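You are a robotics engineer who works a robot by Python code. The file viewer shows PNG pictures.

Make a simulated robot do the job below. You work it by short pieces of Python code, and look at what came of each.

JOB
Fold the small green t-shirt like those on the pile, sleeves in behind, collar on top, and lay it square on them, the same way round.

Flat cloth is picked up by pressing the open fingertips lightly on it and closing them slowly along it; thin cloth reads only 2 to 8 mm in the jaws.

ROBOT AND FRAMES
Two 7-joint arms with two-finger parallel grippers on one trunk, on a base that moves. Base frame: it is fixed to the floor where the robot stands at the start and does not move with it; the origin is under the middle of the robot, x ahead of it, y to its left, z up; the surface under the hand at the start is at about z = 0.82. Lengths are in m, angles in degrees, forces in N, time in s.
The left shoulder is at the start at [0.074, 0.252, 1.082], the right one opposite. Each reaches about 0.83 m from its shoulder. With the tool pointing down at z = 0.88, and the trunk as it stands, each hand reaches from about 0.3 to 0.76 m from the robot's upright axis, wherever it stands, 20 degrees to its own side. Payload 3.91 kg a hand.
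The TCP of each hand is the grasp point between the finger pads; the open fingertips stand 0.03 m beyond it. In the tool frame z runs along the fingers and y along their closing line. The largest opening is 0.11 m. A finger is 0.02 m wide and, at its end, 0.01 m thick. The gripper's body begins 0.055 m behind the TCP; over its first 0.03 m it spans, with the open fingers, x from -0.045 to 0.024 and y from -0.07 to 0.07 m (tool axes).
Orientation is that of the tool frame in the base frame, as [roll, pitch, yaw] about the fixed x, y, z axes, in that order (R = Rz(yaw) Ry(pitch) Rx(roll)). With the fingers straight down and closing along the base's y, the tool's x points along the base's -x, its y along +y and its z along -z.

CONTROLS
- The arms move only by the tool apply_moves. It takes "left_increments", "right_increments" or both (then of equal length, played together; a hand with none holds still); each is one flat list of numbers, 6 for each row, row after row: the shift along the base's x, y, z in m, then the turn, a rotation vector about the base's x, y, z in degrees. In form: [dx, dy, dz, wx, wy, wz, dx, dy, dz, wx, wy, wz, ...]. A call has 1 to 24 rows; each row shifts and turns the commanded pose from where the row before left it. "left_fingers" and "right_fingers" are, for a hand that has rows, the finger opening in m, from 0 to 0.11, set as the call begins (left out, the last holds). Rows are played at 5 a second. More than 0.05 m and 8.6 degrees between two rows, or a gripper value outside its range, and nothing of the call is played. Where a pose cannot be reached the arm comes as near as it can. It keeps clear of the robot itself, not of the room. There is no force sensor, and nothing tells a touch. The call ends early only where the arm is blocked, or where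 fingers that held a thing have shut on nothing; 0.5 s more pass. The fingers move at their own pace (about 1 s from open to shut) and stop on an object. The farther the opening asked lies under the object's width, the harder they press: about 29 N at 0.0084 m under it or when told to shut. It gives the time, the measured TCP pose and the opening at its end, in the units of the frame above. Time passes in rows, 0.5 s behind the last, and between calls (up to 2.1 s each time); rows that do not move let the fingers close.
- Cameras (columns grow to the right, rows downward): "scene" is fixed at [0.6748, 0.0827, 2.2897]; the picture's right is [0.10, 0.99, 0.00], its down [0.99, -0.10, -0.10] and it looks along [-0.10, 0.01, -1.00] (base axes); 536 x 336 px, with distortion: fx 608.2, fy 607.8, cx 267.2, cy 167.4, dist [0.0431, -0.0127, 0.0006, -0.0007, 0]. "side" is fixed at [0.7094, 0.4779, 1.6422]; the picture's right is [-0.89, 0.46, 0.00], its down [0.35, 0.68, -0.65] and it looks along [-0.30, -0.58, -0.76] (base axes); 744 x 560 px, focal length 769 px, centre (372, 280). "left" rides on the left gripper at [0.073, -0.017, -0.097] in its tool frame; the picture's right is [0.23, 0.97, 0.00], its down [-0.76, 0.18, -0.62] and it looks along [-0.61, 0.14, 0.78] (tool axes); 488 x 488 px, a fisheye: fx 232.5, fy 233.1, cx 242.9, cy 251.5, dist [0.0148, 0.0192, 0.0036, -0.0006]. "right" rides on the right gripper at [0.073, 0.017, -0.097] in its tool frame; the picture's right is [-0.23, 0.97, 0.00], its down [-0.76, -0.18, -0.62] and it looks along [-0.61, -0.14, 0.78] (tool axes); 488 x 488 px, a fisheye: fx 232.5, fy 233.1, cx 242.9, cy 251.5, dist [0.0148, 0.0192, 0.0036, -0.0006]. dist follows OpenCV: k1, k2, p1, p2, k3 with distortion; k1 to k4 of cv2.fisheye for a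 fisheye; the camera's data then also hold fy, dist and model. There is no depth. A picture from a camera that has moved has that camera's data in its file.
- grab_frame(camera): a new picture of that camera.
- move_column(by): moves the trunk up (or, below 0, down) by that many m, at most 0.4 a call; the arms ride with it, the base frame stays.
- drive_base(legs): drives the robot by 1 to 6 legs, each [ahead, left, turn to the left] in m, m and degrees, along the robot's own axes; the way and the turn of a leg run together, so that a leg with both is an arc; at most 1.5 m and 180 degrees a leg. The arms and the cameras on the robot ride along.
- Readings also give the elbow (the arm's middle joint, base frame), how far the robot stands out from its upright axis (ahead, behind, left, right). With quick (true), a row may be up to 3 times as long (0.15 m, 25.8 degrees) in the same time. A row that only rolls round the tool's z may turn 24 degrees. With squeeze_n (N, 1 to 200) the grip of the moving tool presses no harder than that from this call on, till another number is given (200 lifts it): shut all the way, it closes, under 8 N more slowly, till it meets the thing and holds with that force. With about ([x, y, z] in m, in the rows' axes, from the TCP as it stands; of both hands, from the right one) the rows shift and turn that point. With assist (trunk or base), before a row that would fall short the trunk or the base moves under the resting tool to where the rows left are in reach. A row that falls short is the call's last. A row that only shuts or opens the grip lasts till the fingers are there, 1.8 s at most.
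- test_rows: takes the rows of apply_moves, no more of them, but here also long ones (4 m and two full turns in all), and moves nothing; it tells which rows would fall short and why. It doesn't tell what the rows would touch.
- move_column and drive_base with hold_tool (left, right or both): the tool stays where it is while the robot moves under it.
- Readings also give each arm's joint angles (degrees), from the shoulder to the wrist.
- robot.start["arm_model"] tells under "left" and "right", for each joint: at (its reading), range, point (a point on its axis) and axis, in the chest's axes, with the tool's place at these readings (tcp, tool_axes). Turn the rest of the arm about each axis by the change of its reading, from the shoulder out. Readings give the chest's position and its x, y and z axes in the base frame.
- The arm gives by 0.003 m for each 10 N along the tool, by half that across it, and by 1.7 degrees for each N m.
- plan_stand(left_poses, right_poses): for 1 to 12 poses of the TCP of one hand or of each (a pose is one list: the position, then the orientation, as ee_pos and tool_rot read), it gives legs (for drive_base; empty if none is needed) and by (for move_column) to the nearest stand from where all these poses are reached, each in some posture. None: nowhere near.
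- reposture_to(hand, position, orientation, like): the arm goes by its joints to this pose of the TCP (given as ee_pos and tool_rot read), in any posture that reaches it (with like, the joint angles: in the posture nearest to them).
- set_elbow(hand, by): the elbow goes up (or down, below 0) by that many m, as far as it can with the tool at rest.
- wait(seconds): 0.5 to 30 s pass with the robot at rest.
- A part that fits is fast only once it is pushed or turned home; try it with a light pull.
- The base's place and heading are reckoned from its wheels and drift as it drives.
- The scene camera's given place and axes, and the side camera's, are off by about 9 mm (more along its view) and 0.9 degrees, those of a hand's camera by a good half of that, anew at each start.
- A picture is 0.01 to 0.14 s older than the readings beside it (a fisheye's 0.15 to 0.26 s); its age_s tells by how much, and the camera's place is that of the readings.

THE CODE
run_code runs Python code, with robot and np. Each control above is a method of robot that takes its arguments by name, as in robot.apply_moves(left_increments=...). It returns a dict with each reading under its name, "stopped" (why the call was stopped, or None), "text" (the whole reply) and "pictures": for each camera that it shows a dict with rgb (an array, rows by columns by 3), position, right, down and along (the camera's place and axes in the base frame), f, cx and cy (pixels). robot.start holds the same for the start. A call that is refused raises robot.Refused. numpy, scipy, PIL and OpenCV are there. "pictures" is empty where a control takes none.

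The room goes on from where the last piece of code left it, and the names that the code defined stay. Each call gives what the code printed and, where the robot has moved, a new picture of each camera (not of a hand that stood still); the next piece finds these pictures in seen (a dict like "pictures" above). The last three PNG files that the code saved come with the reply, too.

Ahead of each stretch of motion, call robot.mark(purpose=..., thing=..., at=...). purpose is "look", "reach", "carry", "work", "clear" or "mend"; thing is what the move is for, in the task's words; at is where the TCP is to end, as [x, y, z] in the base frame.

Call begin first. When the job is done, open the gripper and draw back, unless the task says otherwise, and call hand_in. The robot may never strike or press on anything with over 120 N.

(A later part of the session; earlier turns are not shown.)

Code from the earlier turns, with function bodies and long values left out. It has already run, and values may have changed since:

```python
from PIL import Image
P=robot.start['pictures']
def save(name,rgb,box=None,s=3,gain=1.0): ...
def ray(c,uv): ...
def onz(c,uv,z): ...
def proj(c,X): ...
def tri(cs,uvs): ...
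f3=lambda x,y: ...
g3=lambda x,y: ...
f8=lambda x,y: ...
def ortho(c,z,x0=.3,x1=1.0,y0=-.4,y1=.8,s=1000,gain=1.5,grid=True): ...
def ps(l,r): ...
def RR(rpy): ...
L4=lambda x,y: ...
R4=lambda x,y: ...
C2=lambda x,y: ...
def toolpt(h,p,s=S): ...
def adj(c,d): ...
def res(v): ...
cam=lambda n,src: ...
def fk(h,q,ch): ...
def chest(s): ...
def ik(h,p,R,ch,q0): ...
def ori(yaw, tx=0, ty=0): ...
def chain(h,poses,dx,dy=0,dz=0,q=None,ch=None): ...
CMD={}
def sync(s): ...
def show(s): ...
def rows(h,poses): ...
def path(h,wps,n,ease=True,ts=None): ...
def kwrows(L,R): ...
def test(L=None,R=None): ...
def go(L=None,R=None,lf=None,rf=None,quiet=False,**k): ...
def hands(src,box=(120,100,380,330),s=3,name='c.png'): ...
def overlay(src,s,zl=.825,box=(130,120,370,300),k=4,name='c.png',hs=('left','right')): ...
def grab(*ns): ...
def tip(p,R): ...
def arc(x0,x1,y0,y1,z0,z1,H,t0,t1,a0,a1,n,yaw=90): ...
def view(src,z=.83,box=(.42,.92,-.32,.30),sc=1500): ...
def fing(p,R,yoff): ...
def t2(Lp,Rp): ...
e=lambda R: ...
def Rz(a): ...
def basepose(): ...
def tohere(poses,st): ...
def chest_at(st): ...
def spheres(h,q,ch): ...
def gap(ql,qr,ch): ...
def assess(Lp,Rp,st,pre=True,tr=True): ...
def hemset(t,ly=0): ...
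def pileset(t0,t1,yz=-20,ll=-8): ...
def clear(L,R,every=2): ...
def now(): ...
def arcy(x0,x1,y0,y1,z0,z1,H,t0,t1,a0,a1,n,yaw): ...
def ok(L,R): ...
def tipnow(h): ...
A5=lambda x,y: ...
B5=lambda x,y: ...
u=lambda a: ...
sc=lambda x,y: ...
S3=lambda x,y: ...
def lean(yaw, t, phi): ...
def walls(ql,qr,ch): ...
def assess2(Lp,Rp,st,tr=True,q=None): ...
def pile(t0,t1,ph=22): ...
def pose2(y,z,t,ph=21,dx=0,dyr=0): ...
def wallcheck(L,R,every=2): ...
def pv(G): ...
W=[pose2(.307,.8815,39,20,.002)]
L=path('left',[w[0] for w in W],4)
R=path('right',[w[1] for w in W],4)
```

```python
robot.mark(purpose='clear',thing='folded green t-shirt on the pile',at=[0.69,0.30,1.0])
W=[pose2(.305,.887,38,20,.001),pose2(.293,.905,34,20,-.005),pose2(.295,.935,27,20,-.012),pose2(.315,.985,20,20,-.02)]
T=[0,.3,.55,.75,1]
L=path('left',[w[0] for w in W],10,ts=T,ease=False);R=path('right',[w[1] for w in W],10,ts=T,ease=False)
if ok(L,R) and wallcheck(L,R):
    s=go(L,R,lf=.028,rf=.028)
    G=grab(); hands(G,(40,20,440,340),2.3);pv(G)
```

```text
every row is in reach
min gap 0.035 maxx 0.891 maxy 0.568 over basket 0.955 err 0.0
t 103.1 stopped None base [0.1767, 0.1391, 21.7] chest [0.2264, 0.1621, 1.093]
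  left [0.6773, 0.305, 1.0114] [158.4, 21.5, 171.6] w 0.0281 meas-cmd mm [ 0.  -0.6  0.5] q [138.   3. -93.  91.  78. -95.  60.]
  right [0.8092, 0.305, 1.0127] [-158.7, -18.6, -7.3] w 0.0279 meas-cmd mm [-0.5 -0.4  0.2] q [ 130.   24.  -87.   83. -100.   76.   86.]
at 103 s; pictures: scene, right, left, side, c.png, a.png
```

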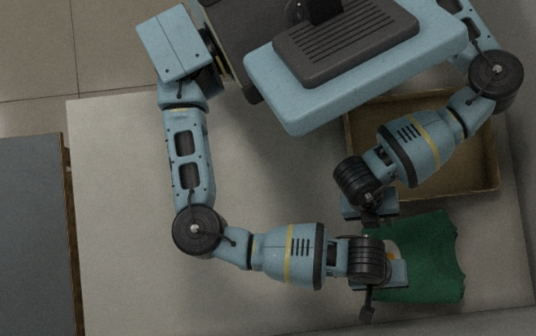

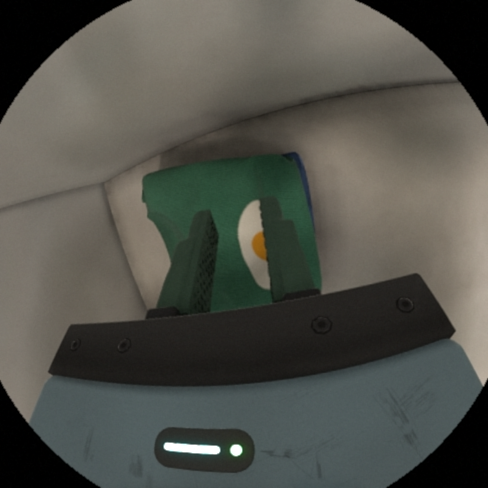

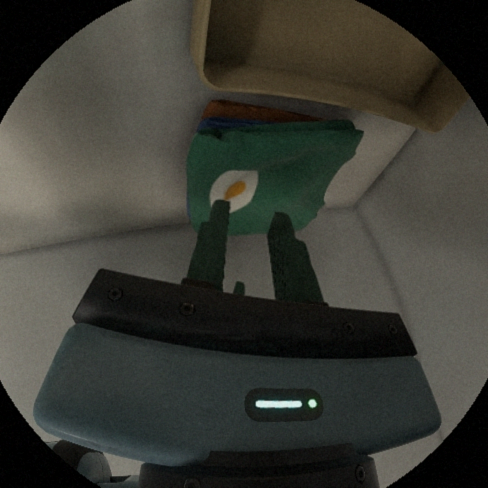

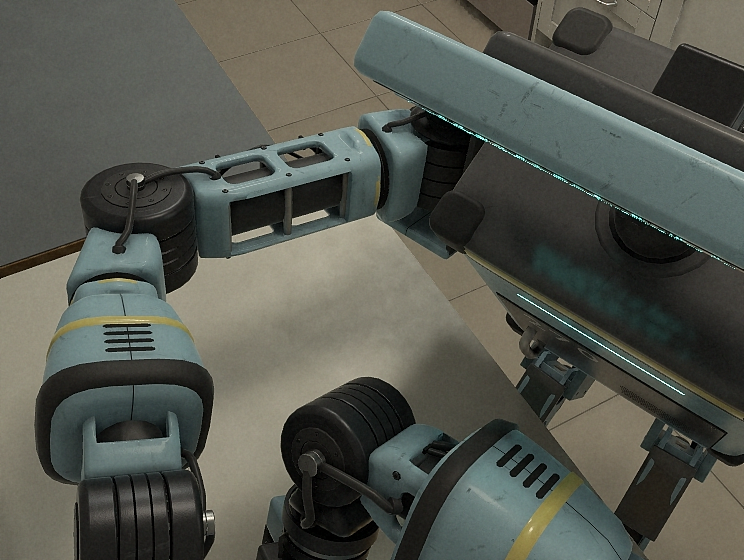

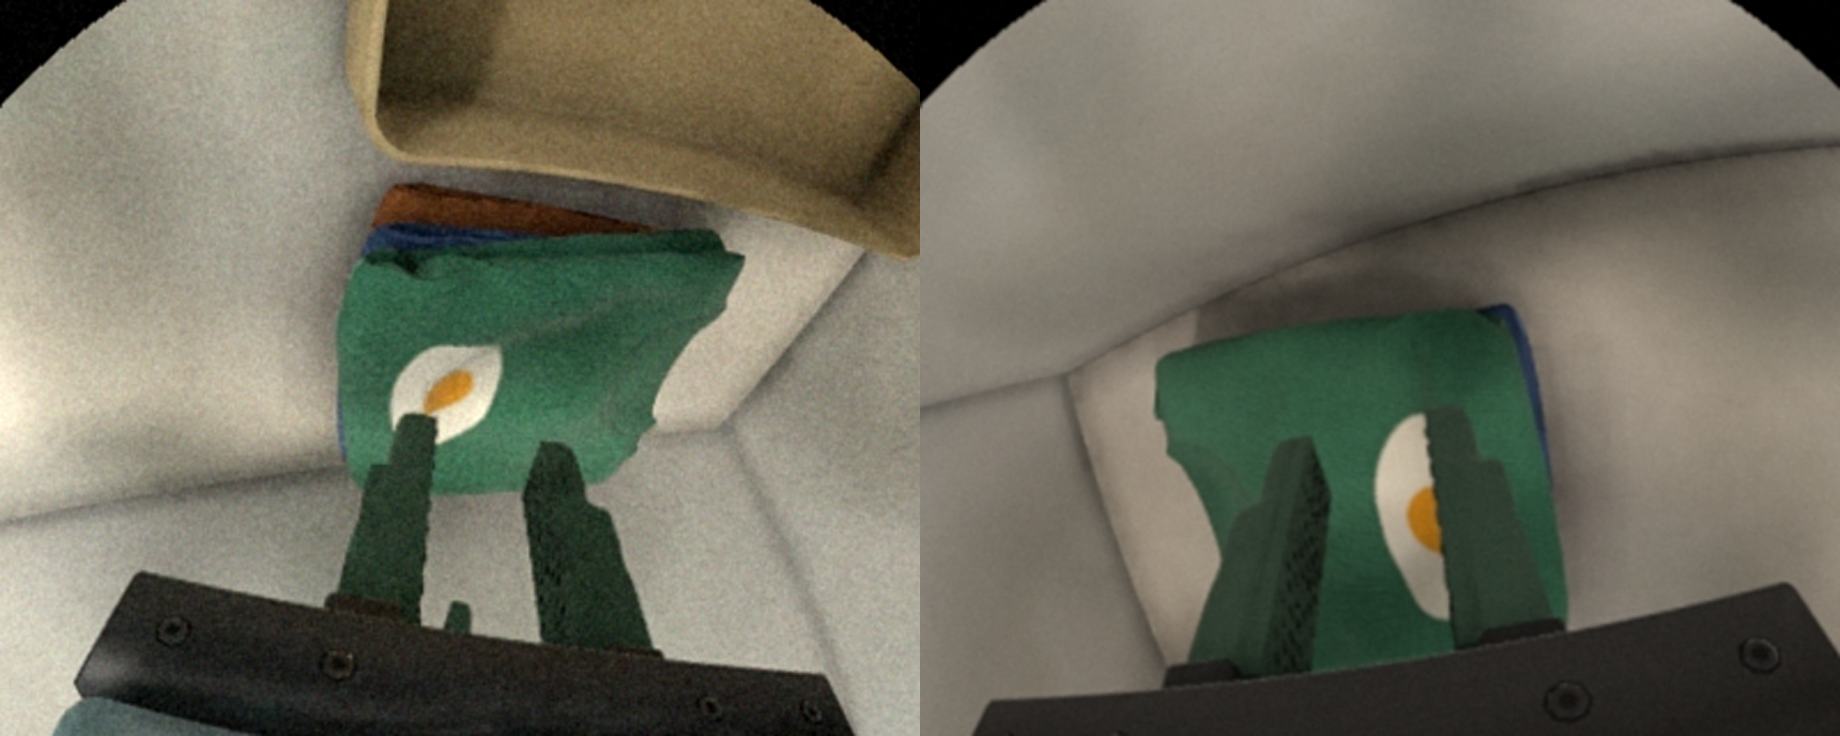

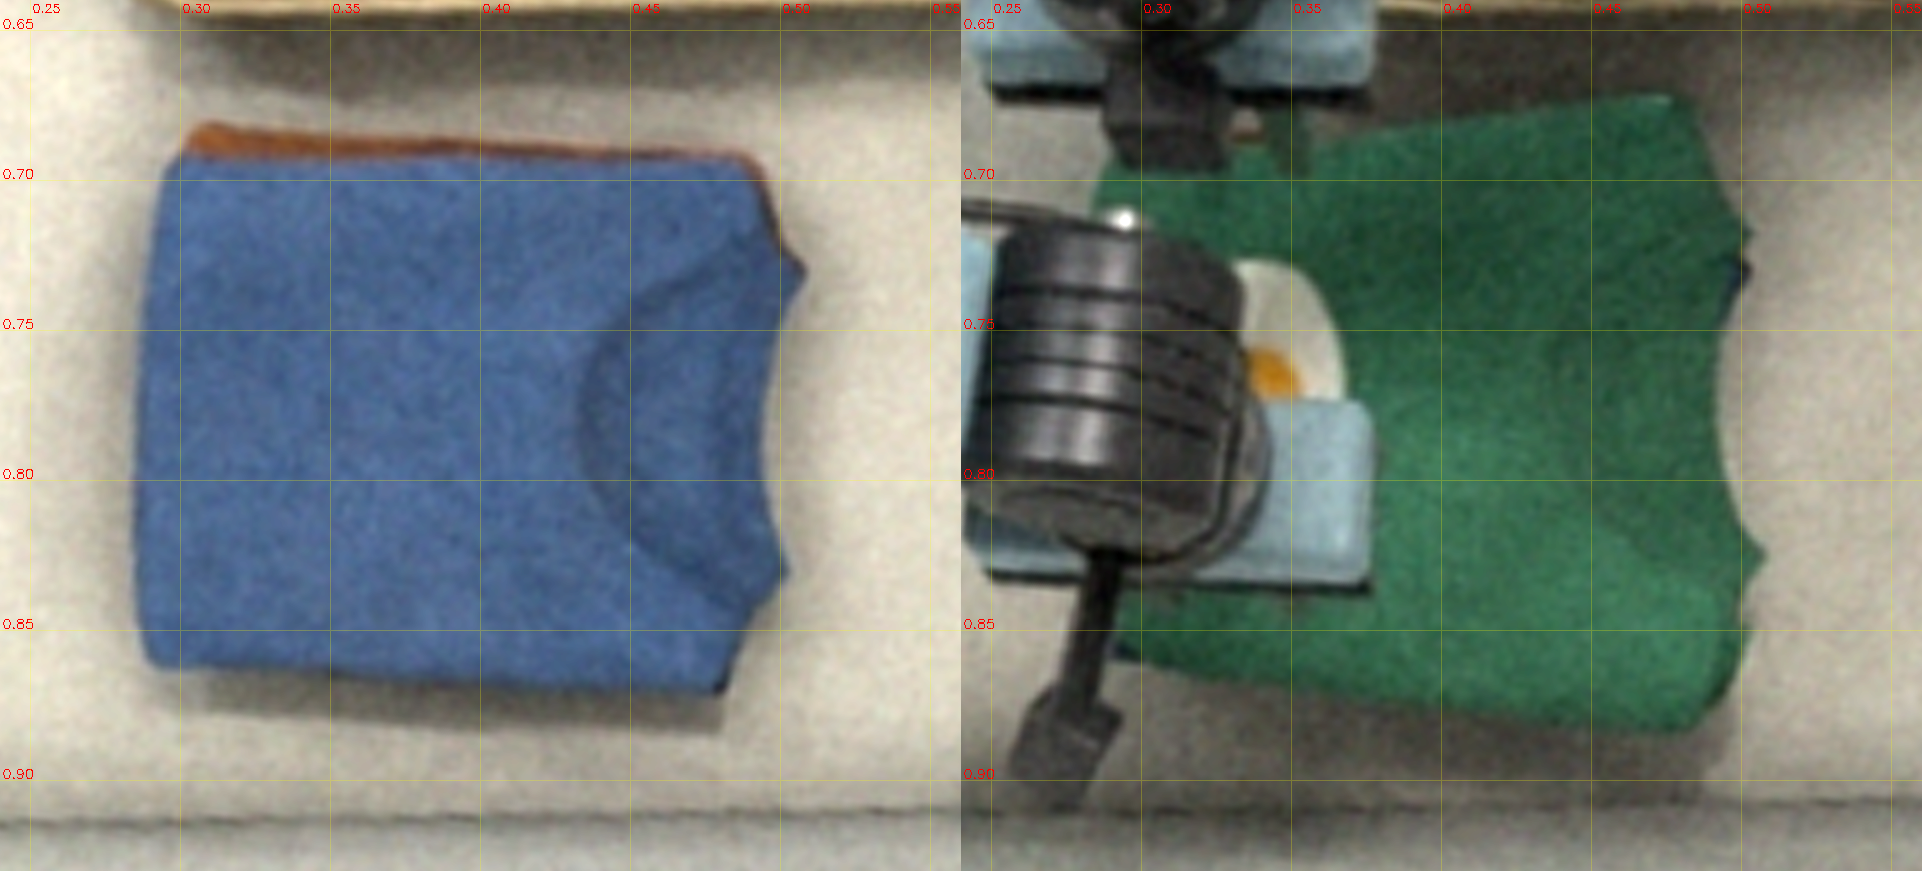

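```python
def avg(n,k=6):
    ims=[robot.grab_frame(camera=n)['pictures'][n] for _ in range(k)]
    c=dict(ims[0]);c['rgb']=np.mean([i['rgb'] for i in ims],0);return c
GA={n:avg(n) for n in('scene','left','right')}
save('a.png',GA['left']['rgb'],(170,85,380,250),7,2.6)
save('b.png',GA['right']['rgb'],(125,135,335,315),6,2.2)
cl,cr,cs=cam('left',GA),cam('right',GA),cam('scene',GA)
sc=lambda x,y:proj(cs,[.64+y/3000,.24+(x-960)/3000,.88])[0]
Lh=lambda x,y:(40+(x+.5)/2.3-.5,20+(y+.5)/2.3-.5); Rh=lambda x,y:Lh(x-920,y)
print('near shoulder',tri([cl,cs],[Lh(744,255),sc(1688,98)]))
print('near collar',tri([cl,cs],[Lh(724,310),sc(1753,232)]))
print('far collar',tri([cl,cr,cs],[Lh(657,424),Rh(1167,453),sc(1767,556)]))
print('far shoulder',tri([cr,cs],[Rh(1160,358),sc(1688,730)]))
print('yolk',tri([cl,cr],[Lh(448,391),Rh(1436,519)]))
print('near hem',[onz(cl,Lh(712,231),z) for z in(.86,.87,.88)])
```

```text
near shoulder (array([0.6722, 0.4814, 0.8857]), [array([-0.4,  0.2]), array([ 0.1, -0.2])])
near collar (array([0.7172, 0.5057, 0.876 ]), [array([-0.1,  0.1]), array([ 0.1, -0.1])])
far collar (array([0.8244, 0.5107, 0.881 ]), [array([-1. ,  0.5]), array([0.5, 0.2]), array([ 0.8, -0.5])])
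far shoulder (array([0.88  , 0.478 , 0.8965]), [array([-0.2, -0.6]), array([-0. , -0.4])])
yolk (array([0.7695, 0.3422, 0.8898]), [array([-0.8, -0.2]), array([-0.9,  0.2])])
near hem [array([[0.6756, 0.4795, 0.86  ]]), array([[0.6705, 0.469 , 0.87  ]]), array([[0.6653, 0.4586, 0.88  ]])]
at 103 s; pictures: a.png, b.png
```

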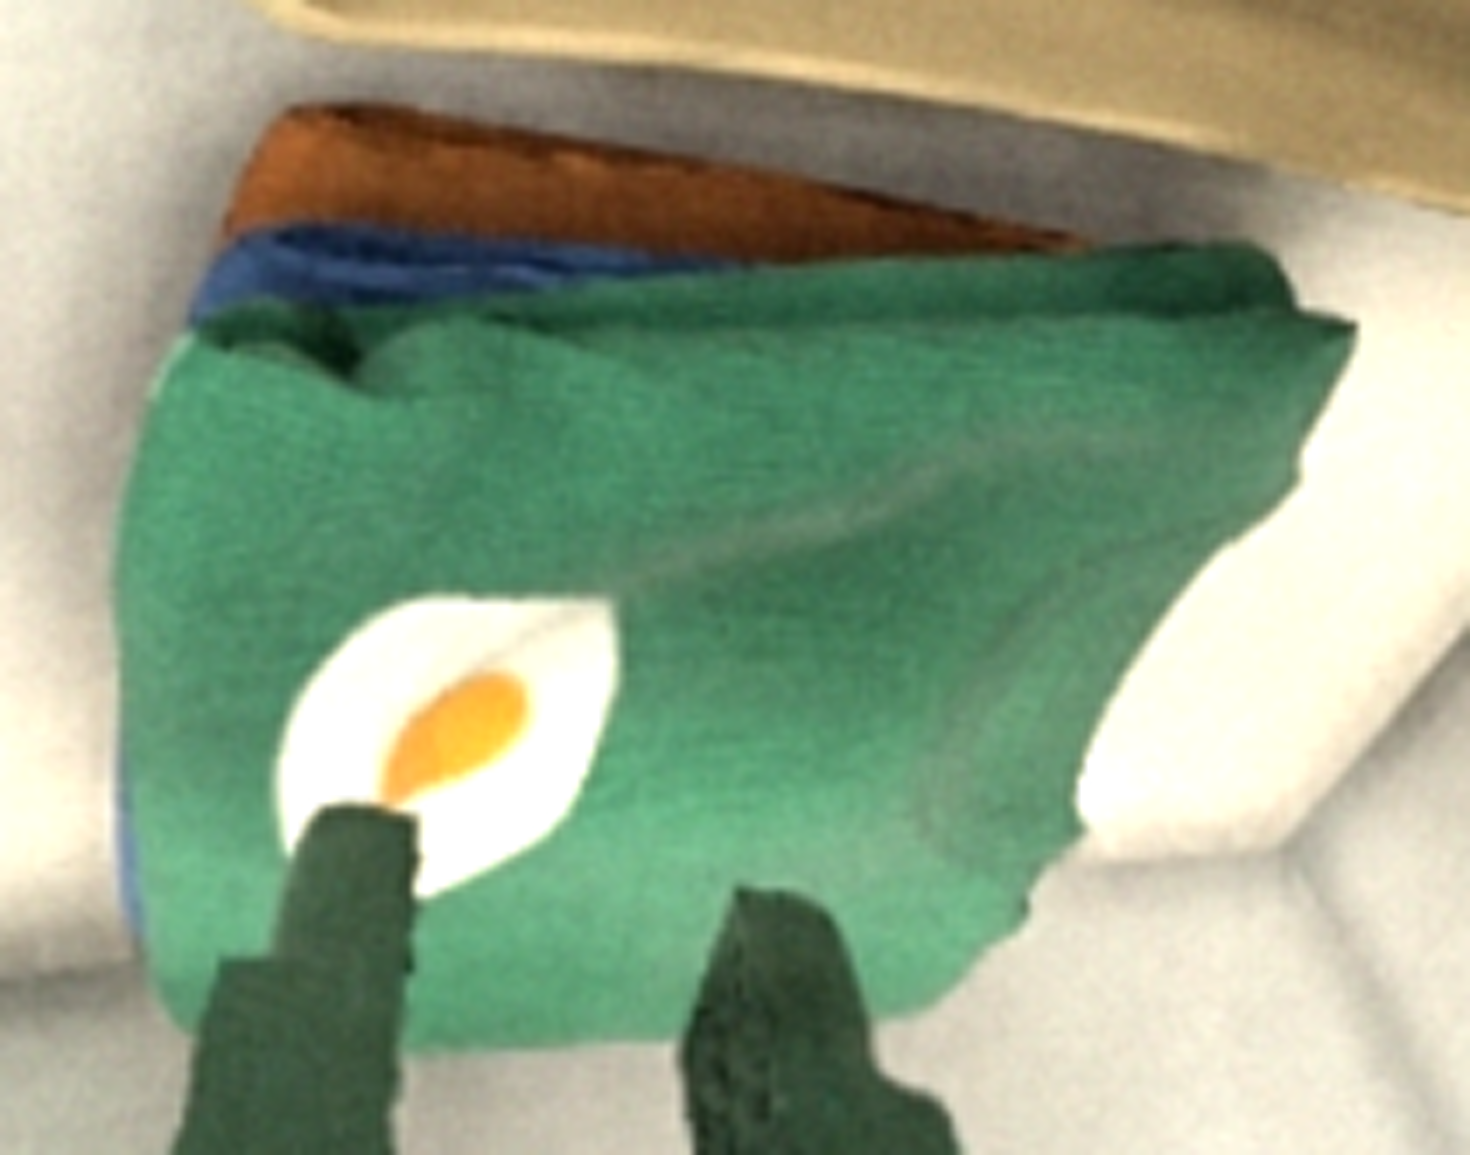

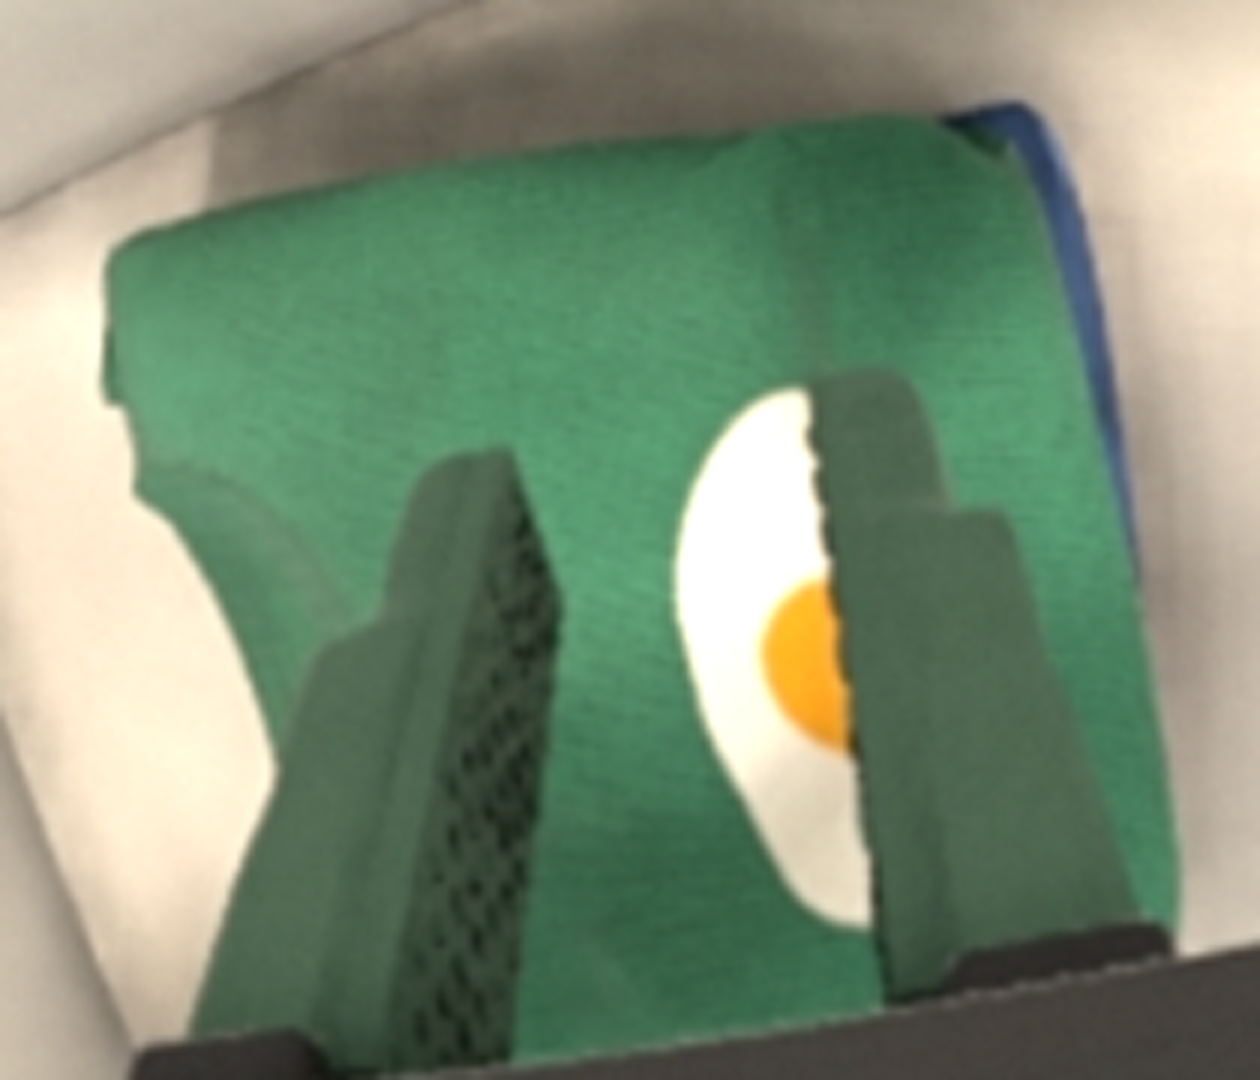

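```python
for z in(.895,.90): print('rim',z,onz(cl,[(262,93.5),(300,97),(330,103)],z))
Lw=[tip((.668,.385,.965),ori(180,8,-10)),tip((.657,.435,.918),ori(180,0,0))]
Rw=[((.74,.22,1.04),lean(0,12,14)),((.66,.08,1.06),lean(0,0,5))]
L=path('left',Lw,9);R=path('right',Rw,9)
ok(L,R);wallcheck(L,R)
L2=L+[tip((.657,.435,.852),ori(180)),tip((.68,.435,.852),ori(180))];R2=R+R[-1:]*2
ok(L2,R2);wallcheck(L2,R2,1)
```

```text
rim 0.895 [[0.6457 0.342  0.895 ]
 [0.6439 0.3767 0.895 ]
 [0.6439 0.4095 0.895 ]]
rim 0.9 [[0.6435 0.3397 0.9   ]
 [0.6418 0.3734 0.9   ]
 [0.6417 0.4053 0.9   ]]
every row is in reach
min gap 0.024 maxx 0.857 maxy 0.667 over basket 0.994 err 0.0
every row is in reach
min gap 0.024 maxx 0.857 maxy 0.669 over basket 0.928 err 0.0
at 103 s; pictures: scene, side
```

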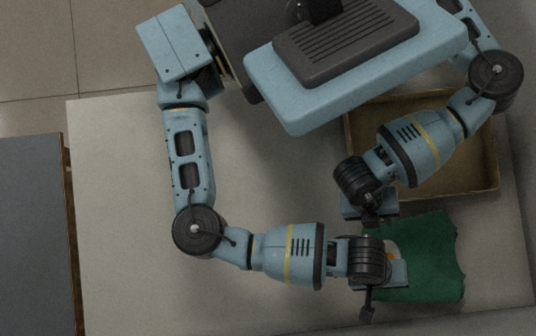

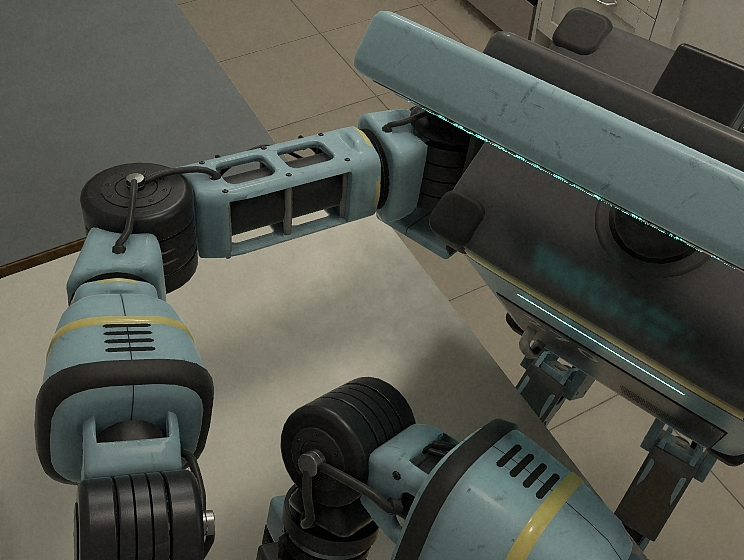

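```python
for t,f in((14,4),(17,4),(14,8)):
    O=ori(180,t,f)
    Lw=[tip((.668,.385,.965),ori(180,17,-8)),tip((.657,.448,.918),O)]
    L=path('left',Lw,9);R=path('right',Rw,9)
    L2=L+[tip((.657,.448,.856),O),tip((.68,.448,.856),O)];R2=R+R[-1:]*2
    print(t,f);ok(L2,R2);wallcheck(L2,R2,1)
```

```text
14 4
every row is in reach
min gap 0.023 maxx 0.857 maxy 0.637 over basket 0.918 err 0.0
17 4
every row is in reach
min gap 0.023 maxx 0.857 maxy 0.630 over basket 0.914 err 0.0
14 8
every row is in reach
min gap 0.023 maxx 0.857 maxy 0.626 over basket 0.917 err 0.0
at 103 s; pictures: scene, side
```

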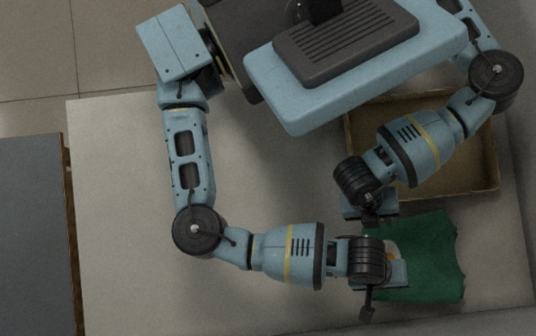

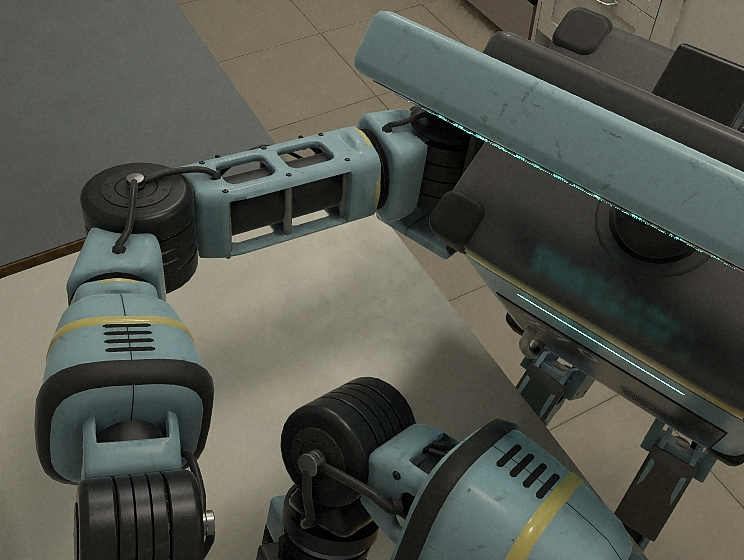

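```python
O=ori(180,14,4)
L=path('left',[tip((.666,.385,.965),ori(180,17,-9)),tip((.658,.448,.915),O)],9)
R=path('right',[((.76,.19,1.04),lean(0,12,14)),((.66,.04,1.06),lean(0,0,5))],9)
robot.mark(purpose='reach',thing='near edge of the folded green t-shirt, to square it on the pile',at=[0.66,0.441,0.885])
if ok(L,R) and wallcheck(L,R):
    s=go(L,R);now()
    G=grab(); overlay(G,s,.875,box=(110,90,390,320),k=5,hs=('left',)); pv(G)
```

```text
every row is in reach
min gap 0.032 maxx 0.863 maxy 0.635 over basket 0.977 err 0.0
t 105.4 stopped None base [0.1767, 0.139, 21.7] chest [0.2264, 0.1621, 1.0935]
  left [0.6606, 0.4402, 0.9443] [166.1, -4.2, -179.5] w 0.0281 meas-cmd mm [ 0.5 -0.5  0.3] q [ 130.   15.  -95.   80.   91. -101.   42.]
  right [0.66, 0.0393, 1.0596] [179.9, -5.1, -0.2] w 0.0279 meas-cmd mm [ 0.  -0.7 -0.4] q [142.  60. -82. 122. -72. 105.  87.]
gap, max y (np.float64(0.23088571269566407), np.float64(0.634325869860702)) elbows [0.427, 0.5792, 1.1309] [0.605, -0.2522, 1.155]
at 105 s; pictures: scene, right, left, side, c.png, a.png
```

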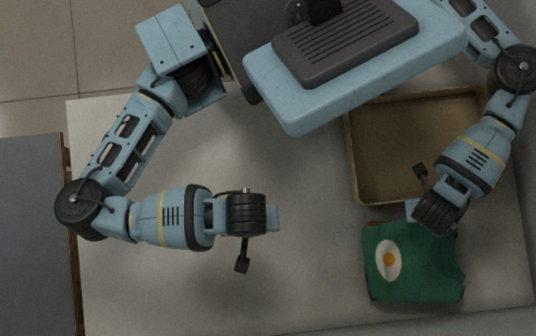

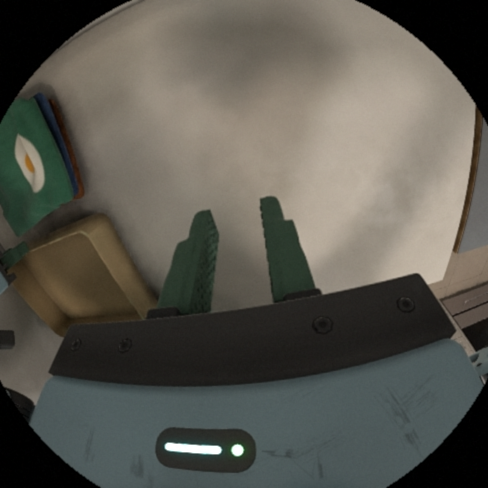

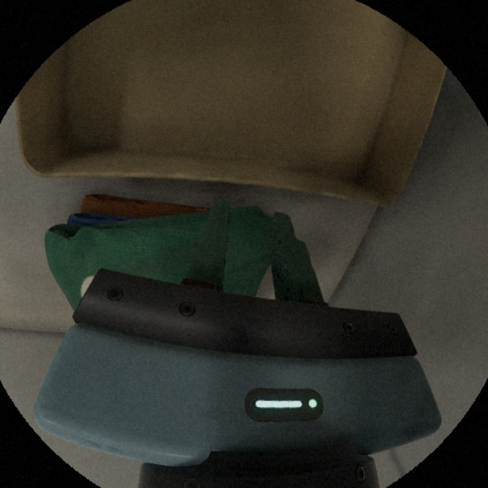

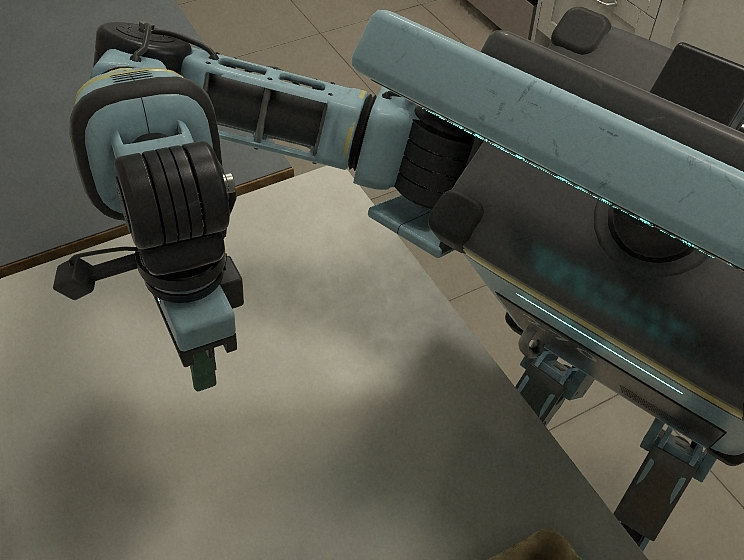

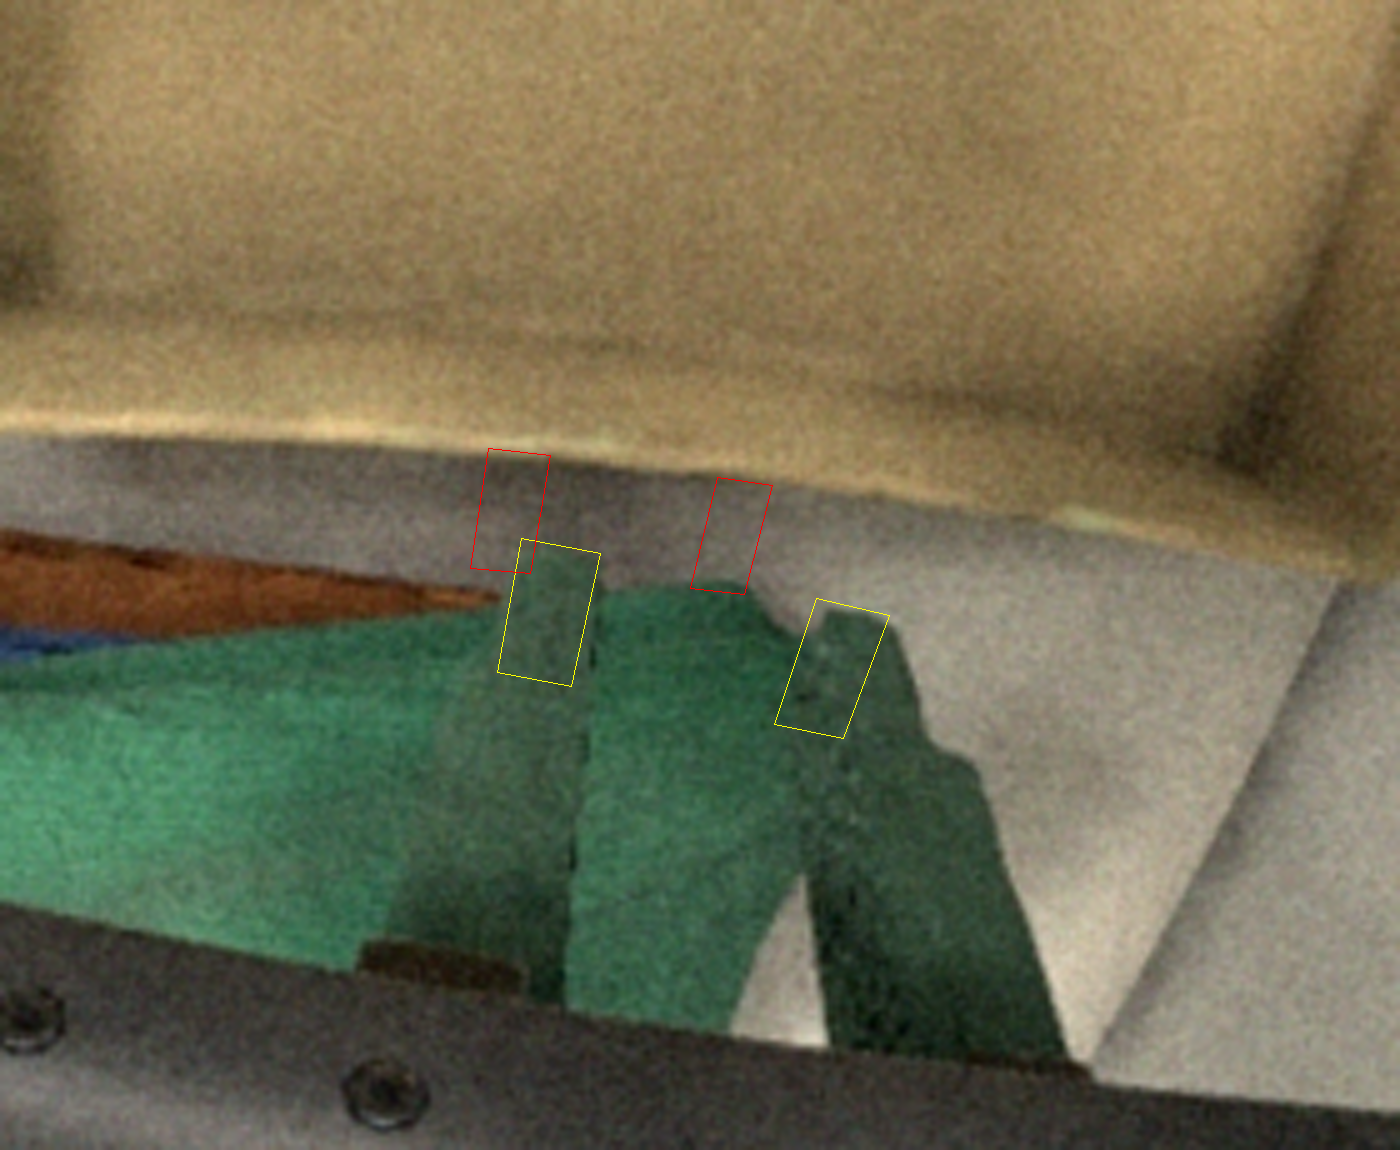

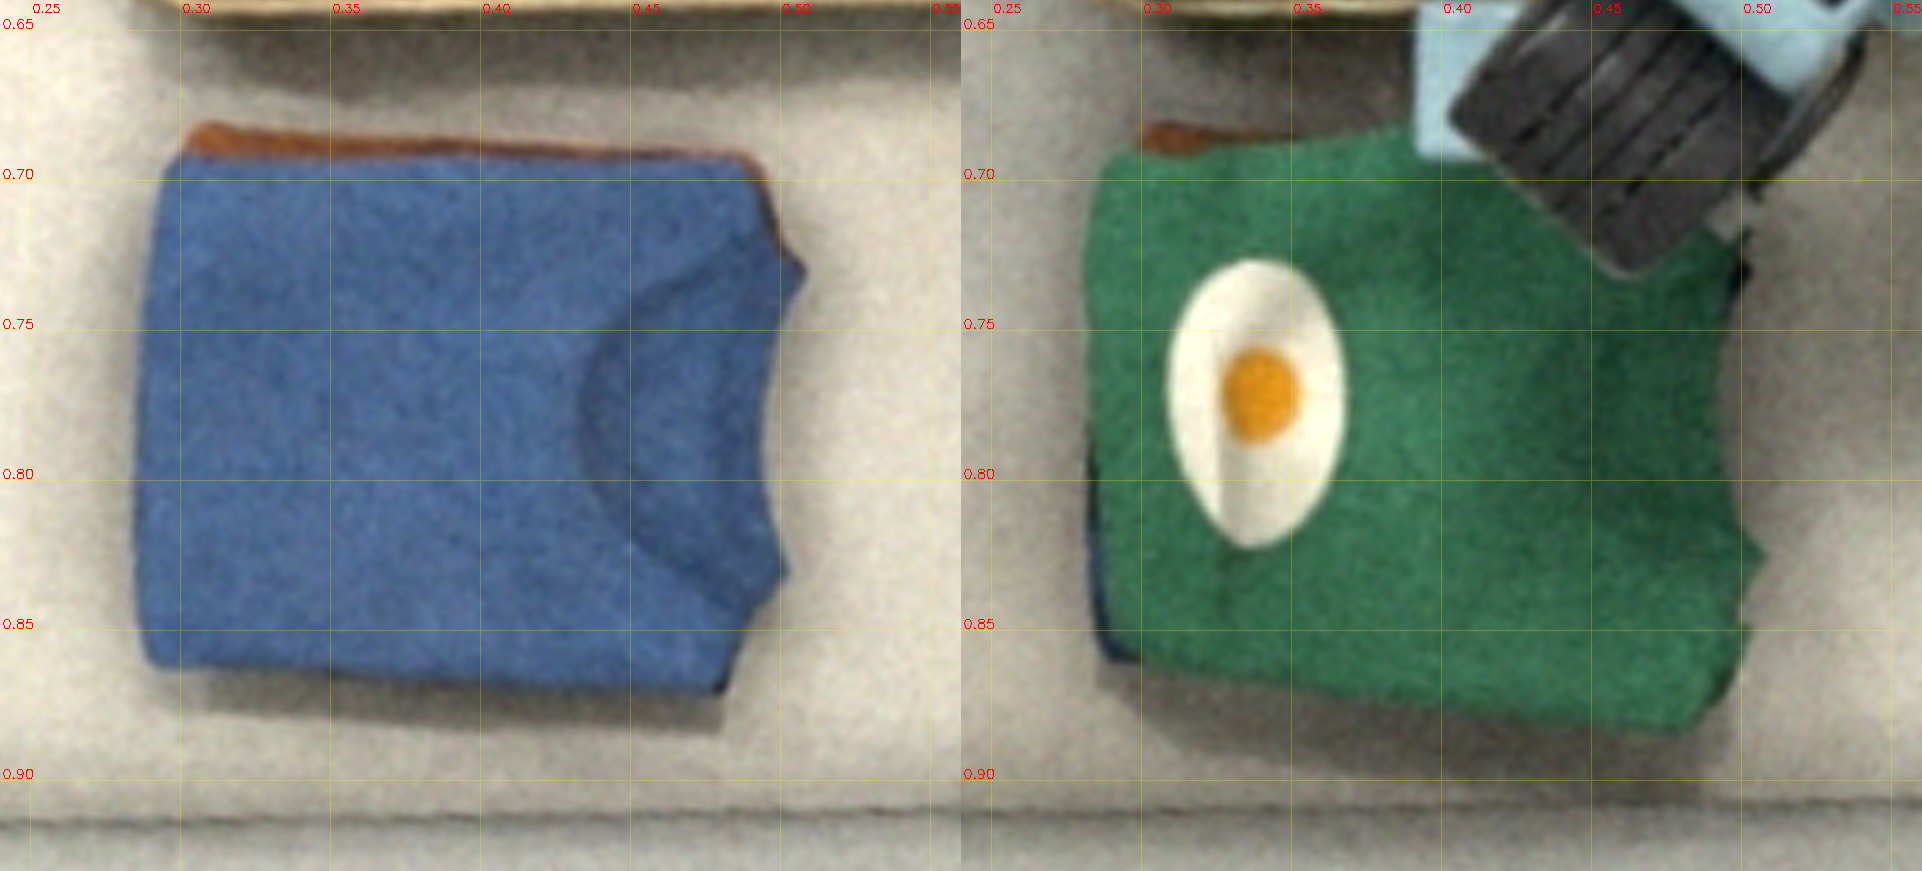

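```python
robot.mark(purpose='work',thing='folded green t-shirt: square its near shoulder with the pile',at=[0.683,0.44,0.886])
L=path('left',[tip((.656,.447,.885),O),tip((.657,.447,.858),O),tip((.668,.447,.8565),O),tip((.681,.447,.8575),O)],11,ts=[0,.22,.48,.72,1])
if ok(L,None):
    s=go(L,None);now()
    G=grab(); save('c.png',G['left']['rgb'],(30,90,390,320),4,2.4); pv(G)
```

```text
every row is in reach
t 108.0 stopped None base [0.1767, 0.139, 21.7] chest [0.2264, 0.1619, 1.0942]
  left [0.6834, 0.4388, 0.887] [166.0, -4.2, -179.5] w 0.0281 meas-cmd mm [ 0.3 -0.9  0.5] q [125.  12. -98.  73.  88. -96.  39.]
  right [0.6601, 0.0397, 1.0599] [179.9, -5.0, -0.2] w 0.0279 meas-cmd mm [ 0.1 -0.3 -0.1] q [142.  60. -83. 122. -72. 105.  87.]
gap, max y (np.float64(0.2382299652968716), np.float64(0.616809837889715)) elbows [0.4411, 0.562, 1.1011] [0.6049, -0.2511, 1.156]
at 108 s; pictures: scene, left, side, c.png, a.png
```

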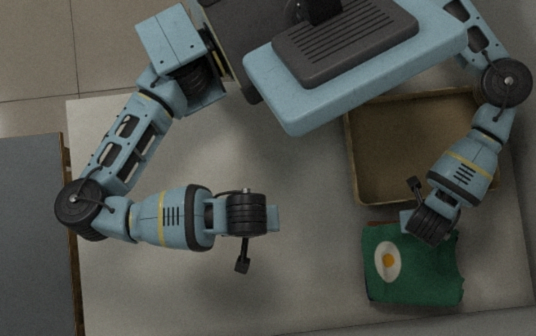

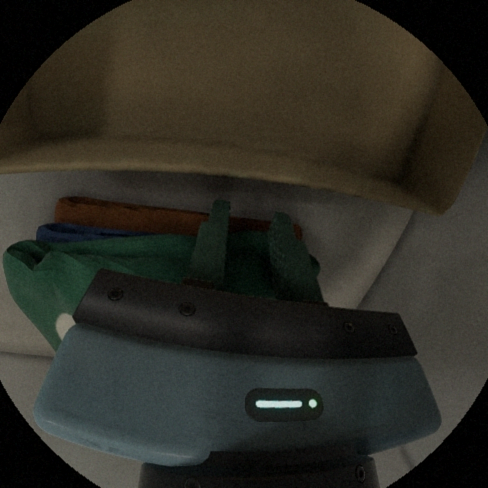

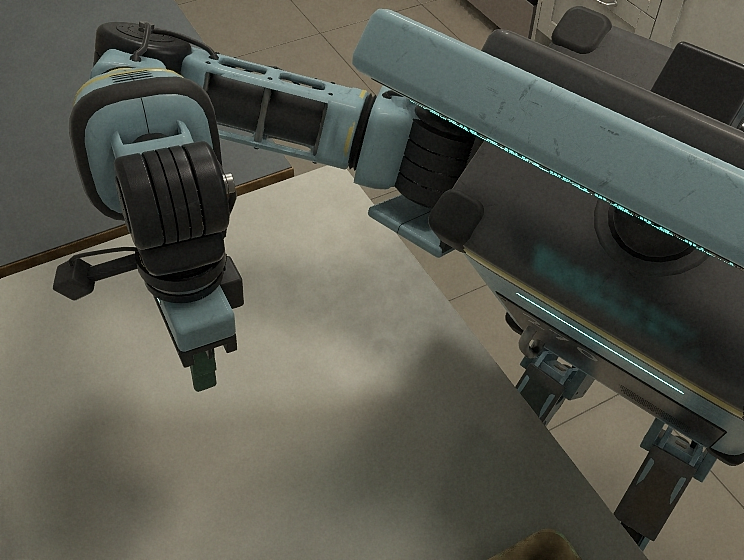

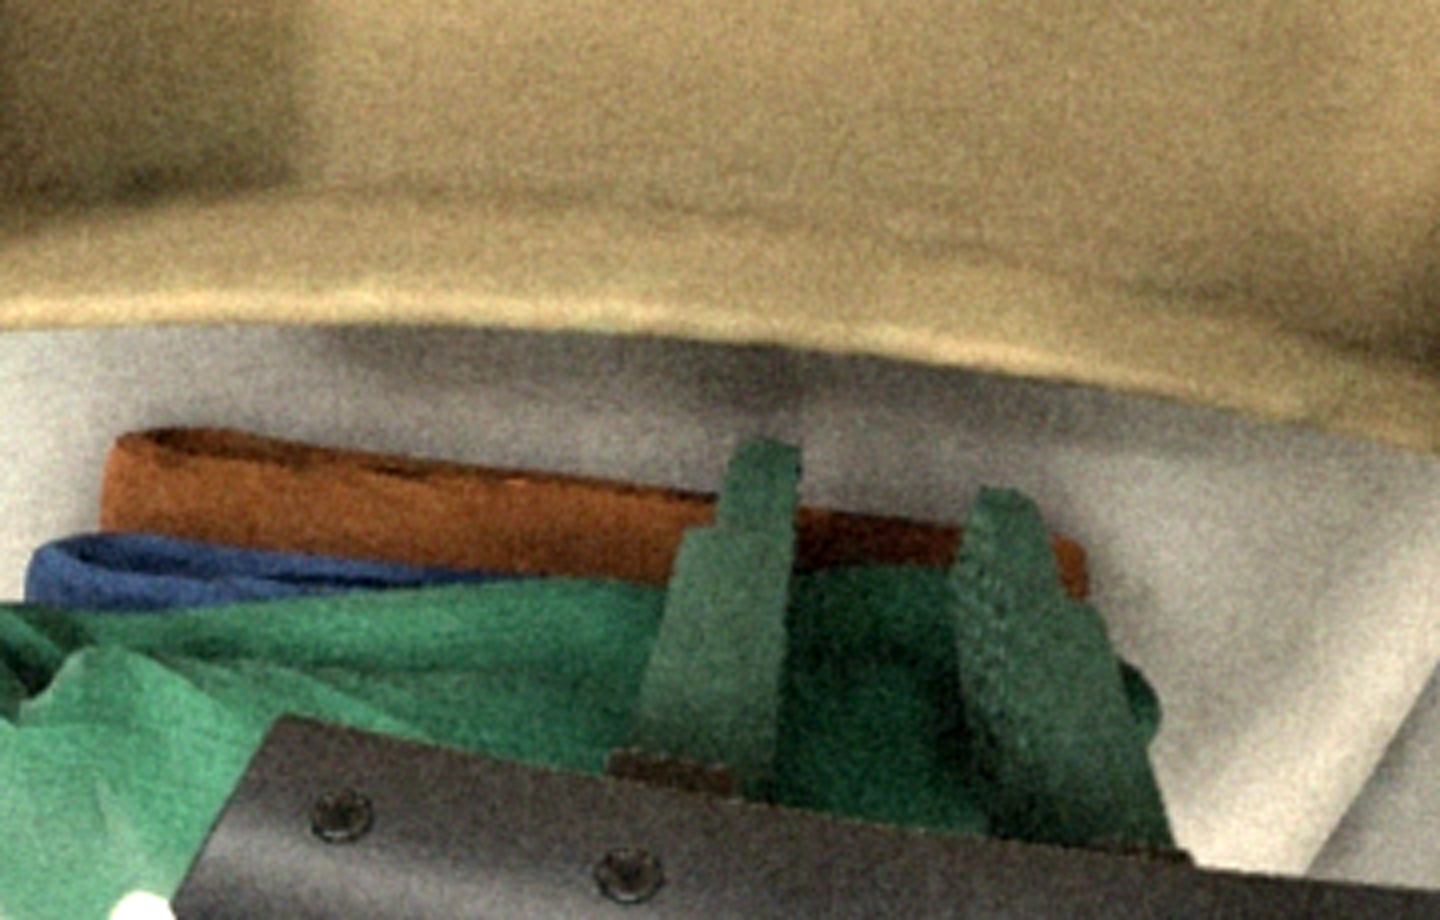

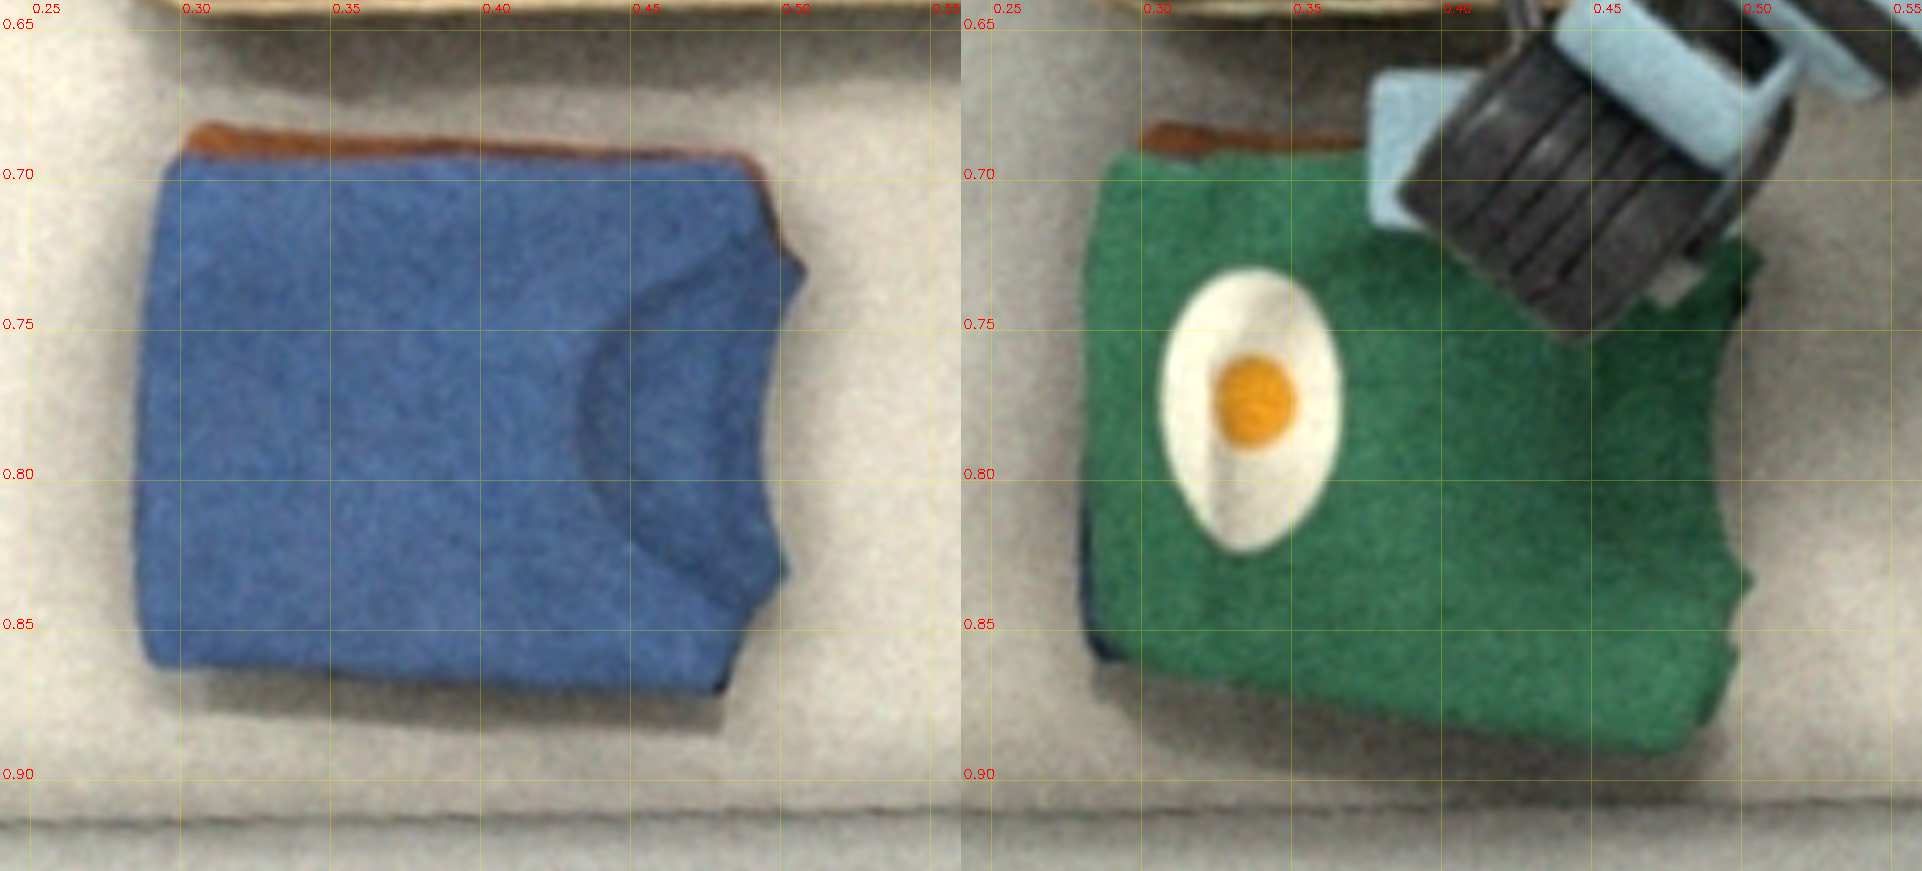

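```python
print(CMD)
print(now())
```

```text
{'left': (array([0.6831, 0.4397, 0.8865]), array([[-0.9976,  0.0085, -0.0691],
       [-0.0085,  0.9703,  0.2417],
       [ 0.0691,  0.2417, -0.9679]])), 'right': (array([0.66, 0.04, 1.06]), array([[ 0.9962, -0.    ,  0.0872],
       [-0.    , -1.    , -0.    ],
       [ 0.0872,  0.    , -0.9962]]))}
gap, max y (np.float64(0.2382299652968716), np.float64(0.616809837889715)) elbows [0.4411, 0.562, 1.1011] [0.6049, -0.2511, 1.156]
None
at 108 s; pictures: none, as the robot has not moved
```

```python
O=ori(180,14,4)
O2=ori(180,12,0)
L=path('left',[tip((0.664,0.447,0.860),O),tip((0.663,0.443,0.90),O),tip((0.660,0.43,0.95),O),tip((0.60,0.29,1.04),O2)],12)
for p,R in L: print(np.round(p+R[:,2]*.03,4))
Rr=[CMD['right']]*len(L)
print(ok(L,None), wallcheck(L,Rr))
```

```text
[0.6641 0.447  0.8598]
[0.6634 0.4458 0.875 ]
[0.6629 0.4427 0.9023]
[0.6617 0.4372 0.9294]
[0.6596 0.4282 0.9534]
[0.6555 0.415  0.9735]
[0.6488 0.3975 0.9923]
[0.6399 0.3767 1.0086]
[0.6297 0.3539 1.0215]
[0.619  0.3308 1.0308]
[0.6089 0.309  1.0367]
[0.6  0.29 1.04]
every row is in reach
min gap 0.080 maxx 0.748 maxy 0.631 over basket 0.921 err 0.0
True True
at 108 s; pictures: scene, side
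```

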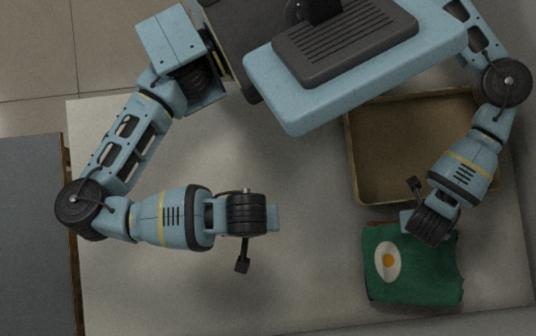

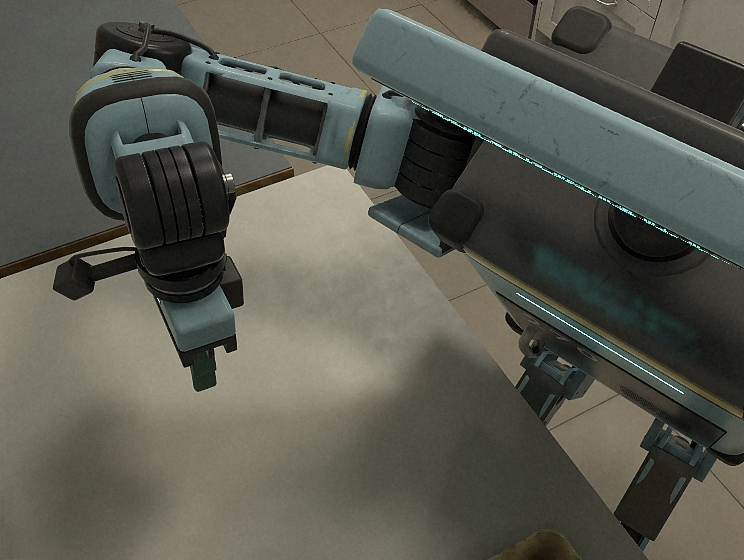

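```python
robot.mark(purpose="clear",thing="small green t-shirt",at=[0.66,0.425,0.975])
L=path('left',[tip((0.664,0.447,0.860),O),tip((0.663,0.443,0.90),O),tip((0.660,0.43,0.95),O)],6)
for p,R in L: print(np.round(p+R[:,2]*.03,4))
if ok(L,None) and wallcheck(L,[CMD['right']]*len(L)):
    go(L,None)
G=grab(); pv(G)
```

```text
[0.6651 0.447  0.8593]
[0.6635 0.4462 0.8711]
[0.6631 0.4434 0.8971]
[0.6622 0.4394 0.9185]
[0.661  0.4344 0.9368]
[0.66 0.43 0.95]
every row is in reach
min gap 0.214 maxx 0.748 maxy 0.631 over basket 0.921 err 0.0
t 110.2 stopped None base [0.1767, 0.139, 21.7] chest [0.227, 0.1621, 1.0919]
  left [0.6621, 0.4223, 0.9796] [166.1, -4.2, -179.5] w 0.0281 meas-cmd mm [ 0.  -0.4  0.6] q [ 135.   13.  -96.   78.   96. -102.   42.]
  right [0.6602, 0.0396, 1.06] [179.9, -5.0, -0.3] w 0.0279 meas-cmd mm [ 0.2 -0.4  0. ] q [142.  60. -82. 122. -72. 106.  87.]
at 110 s; pictures: scene, left, side, a.png
```

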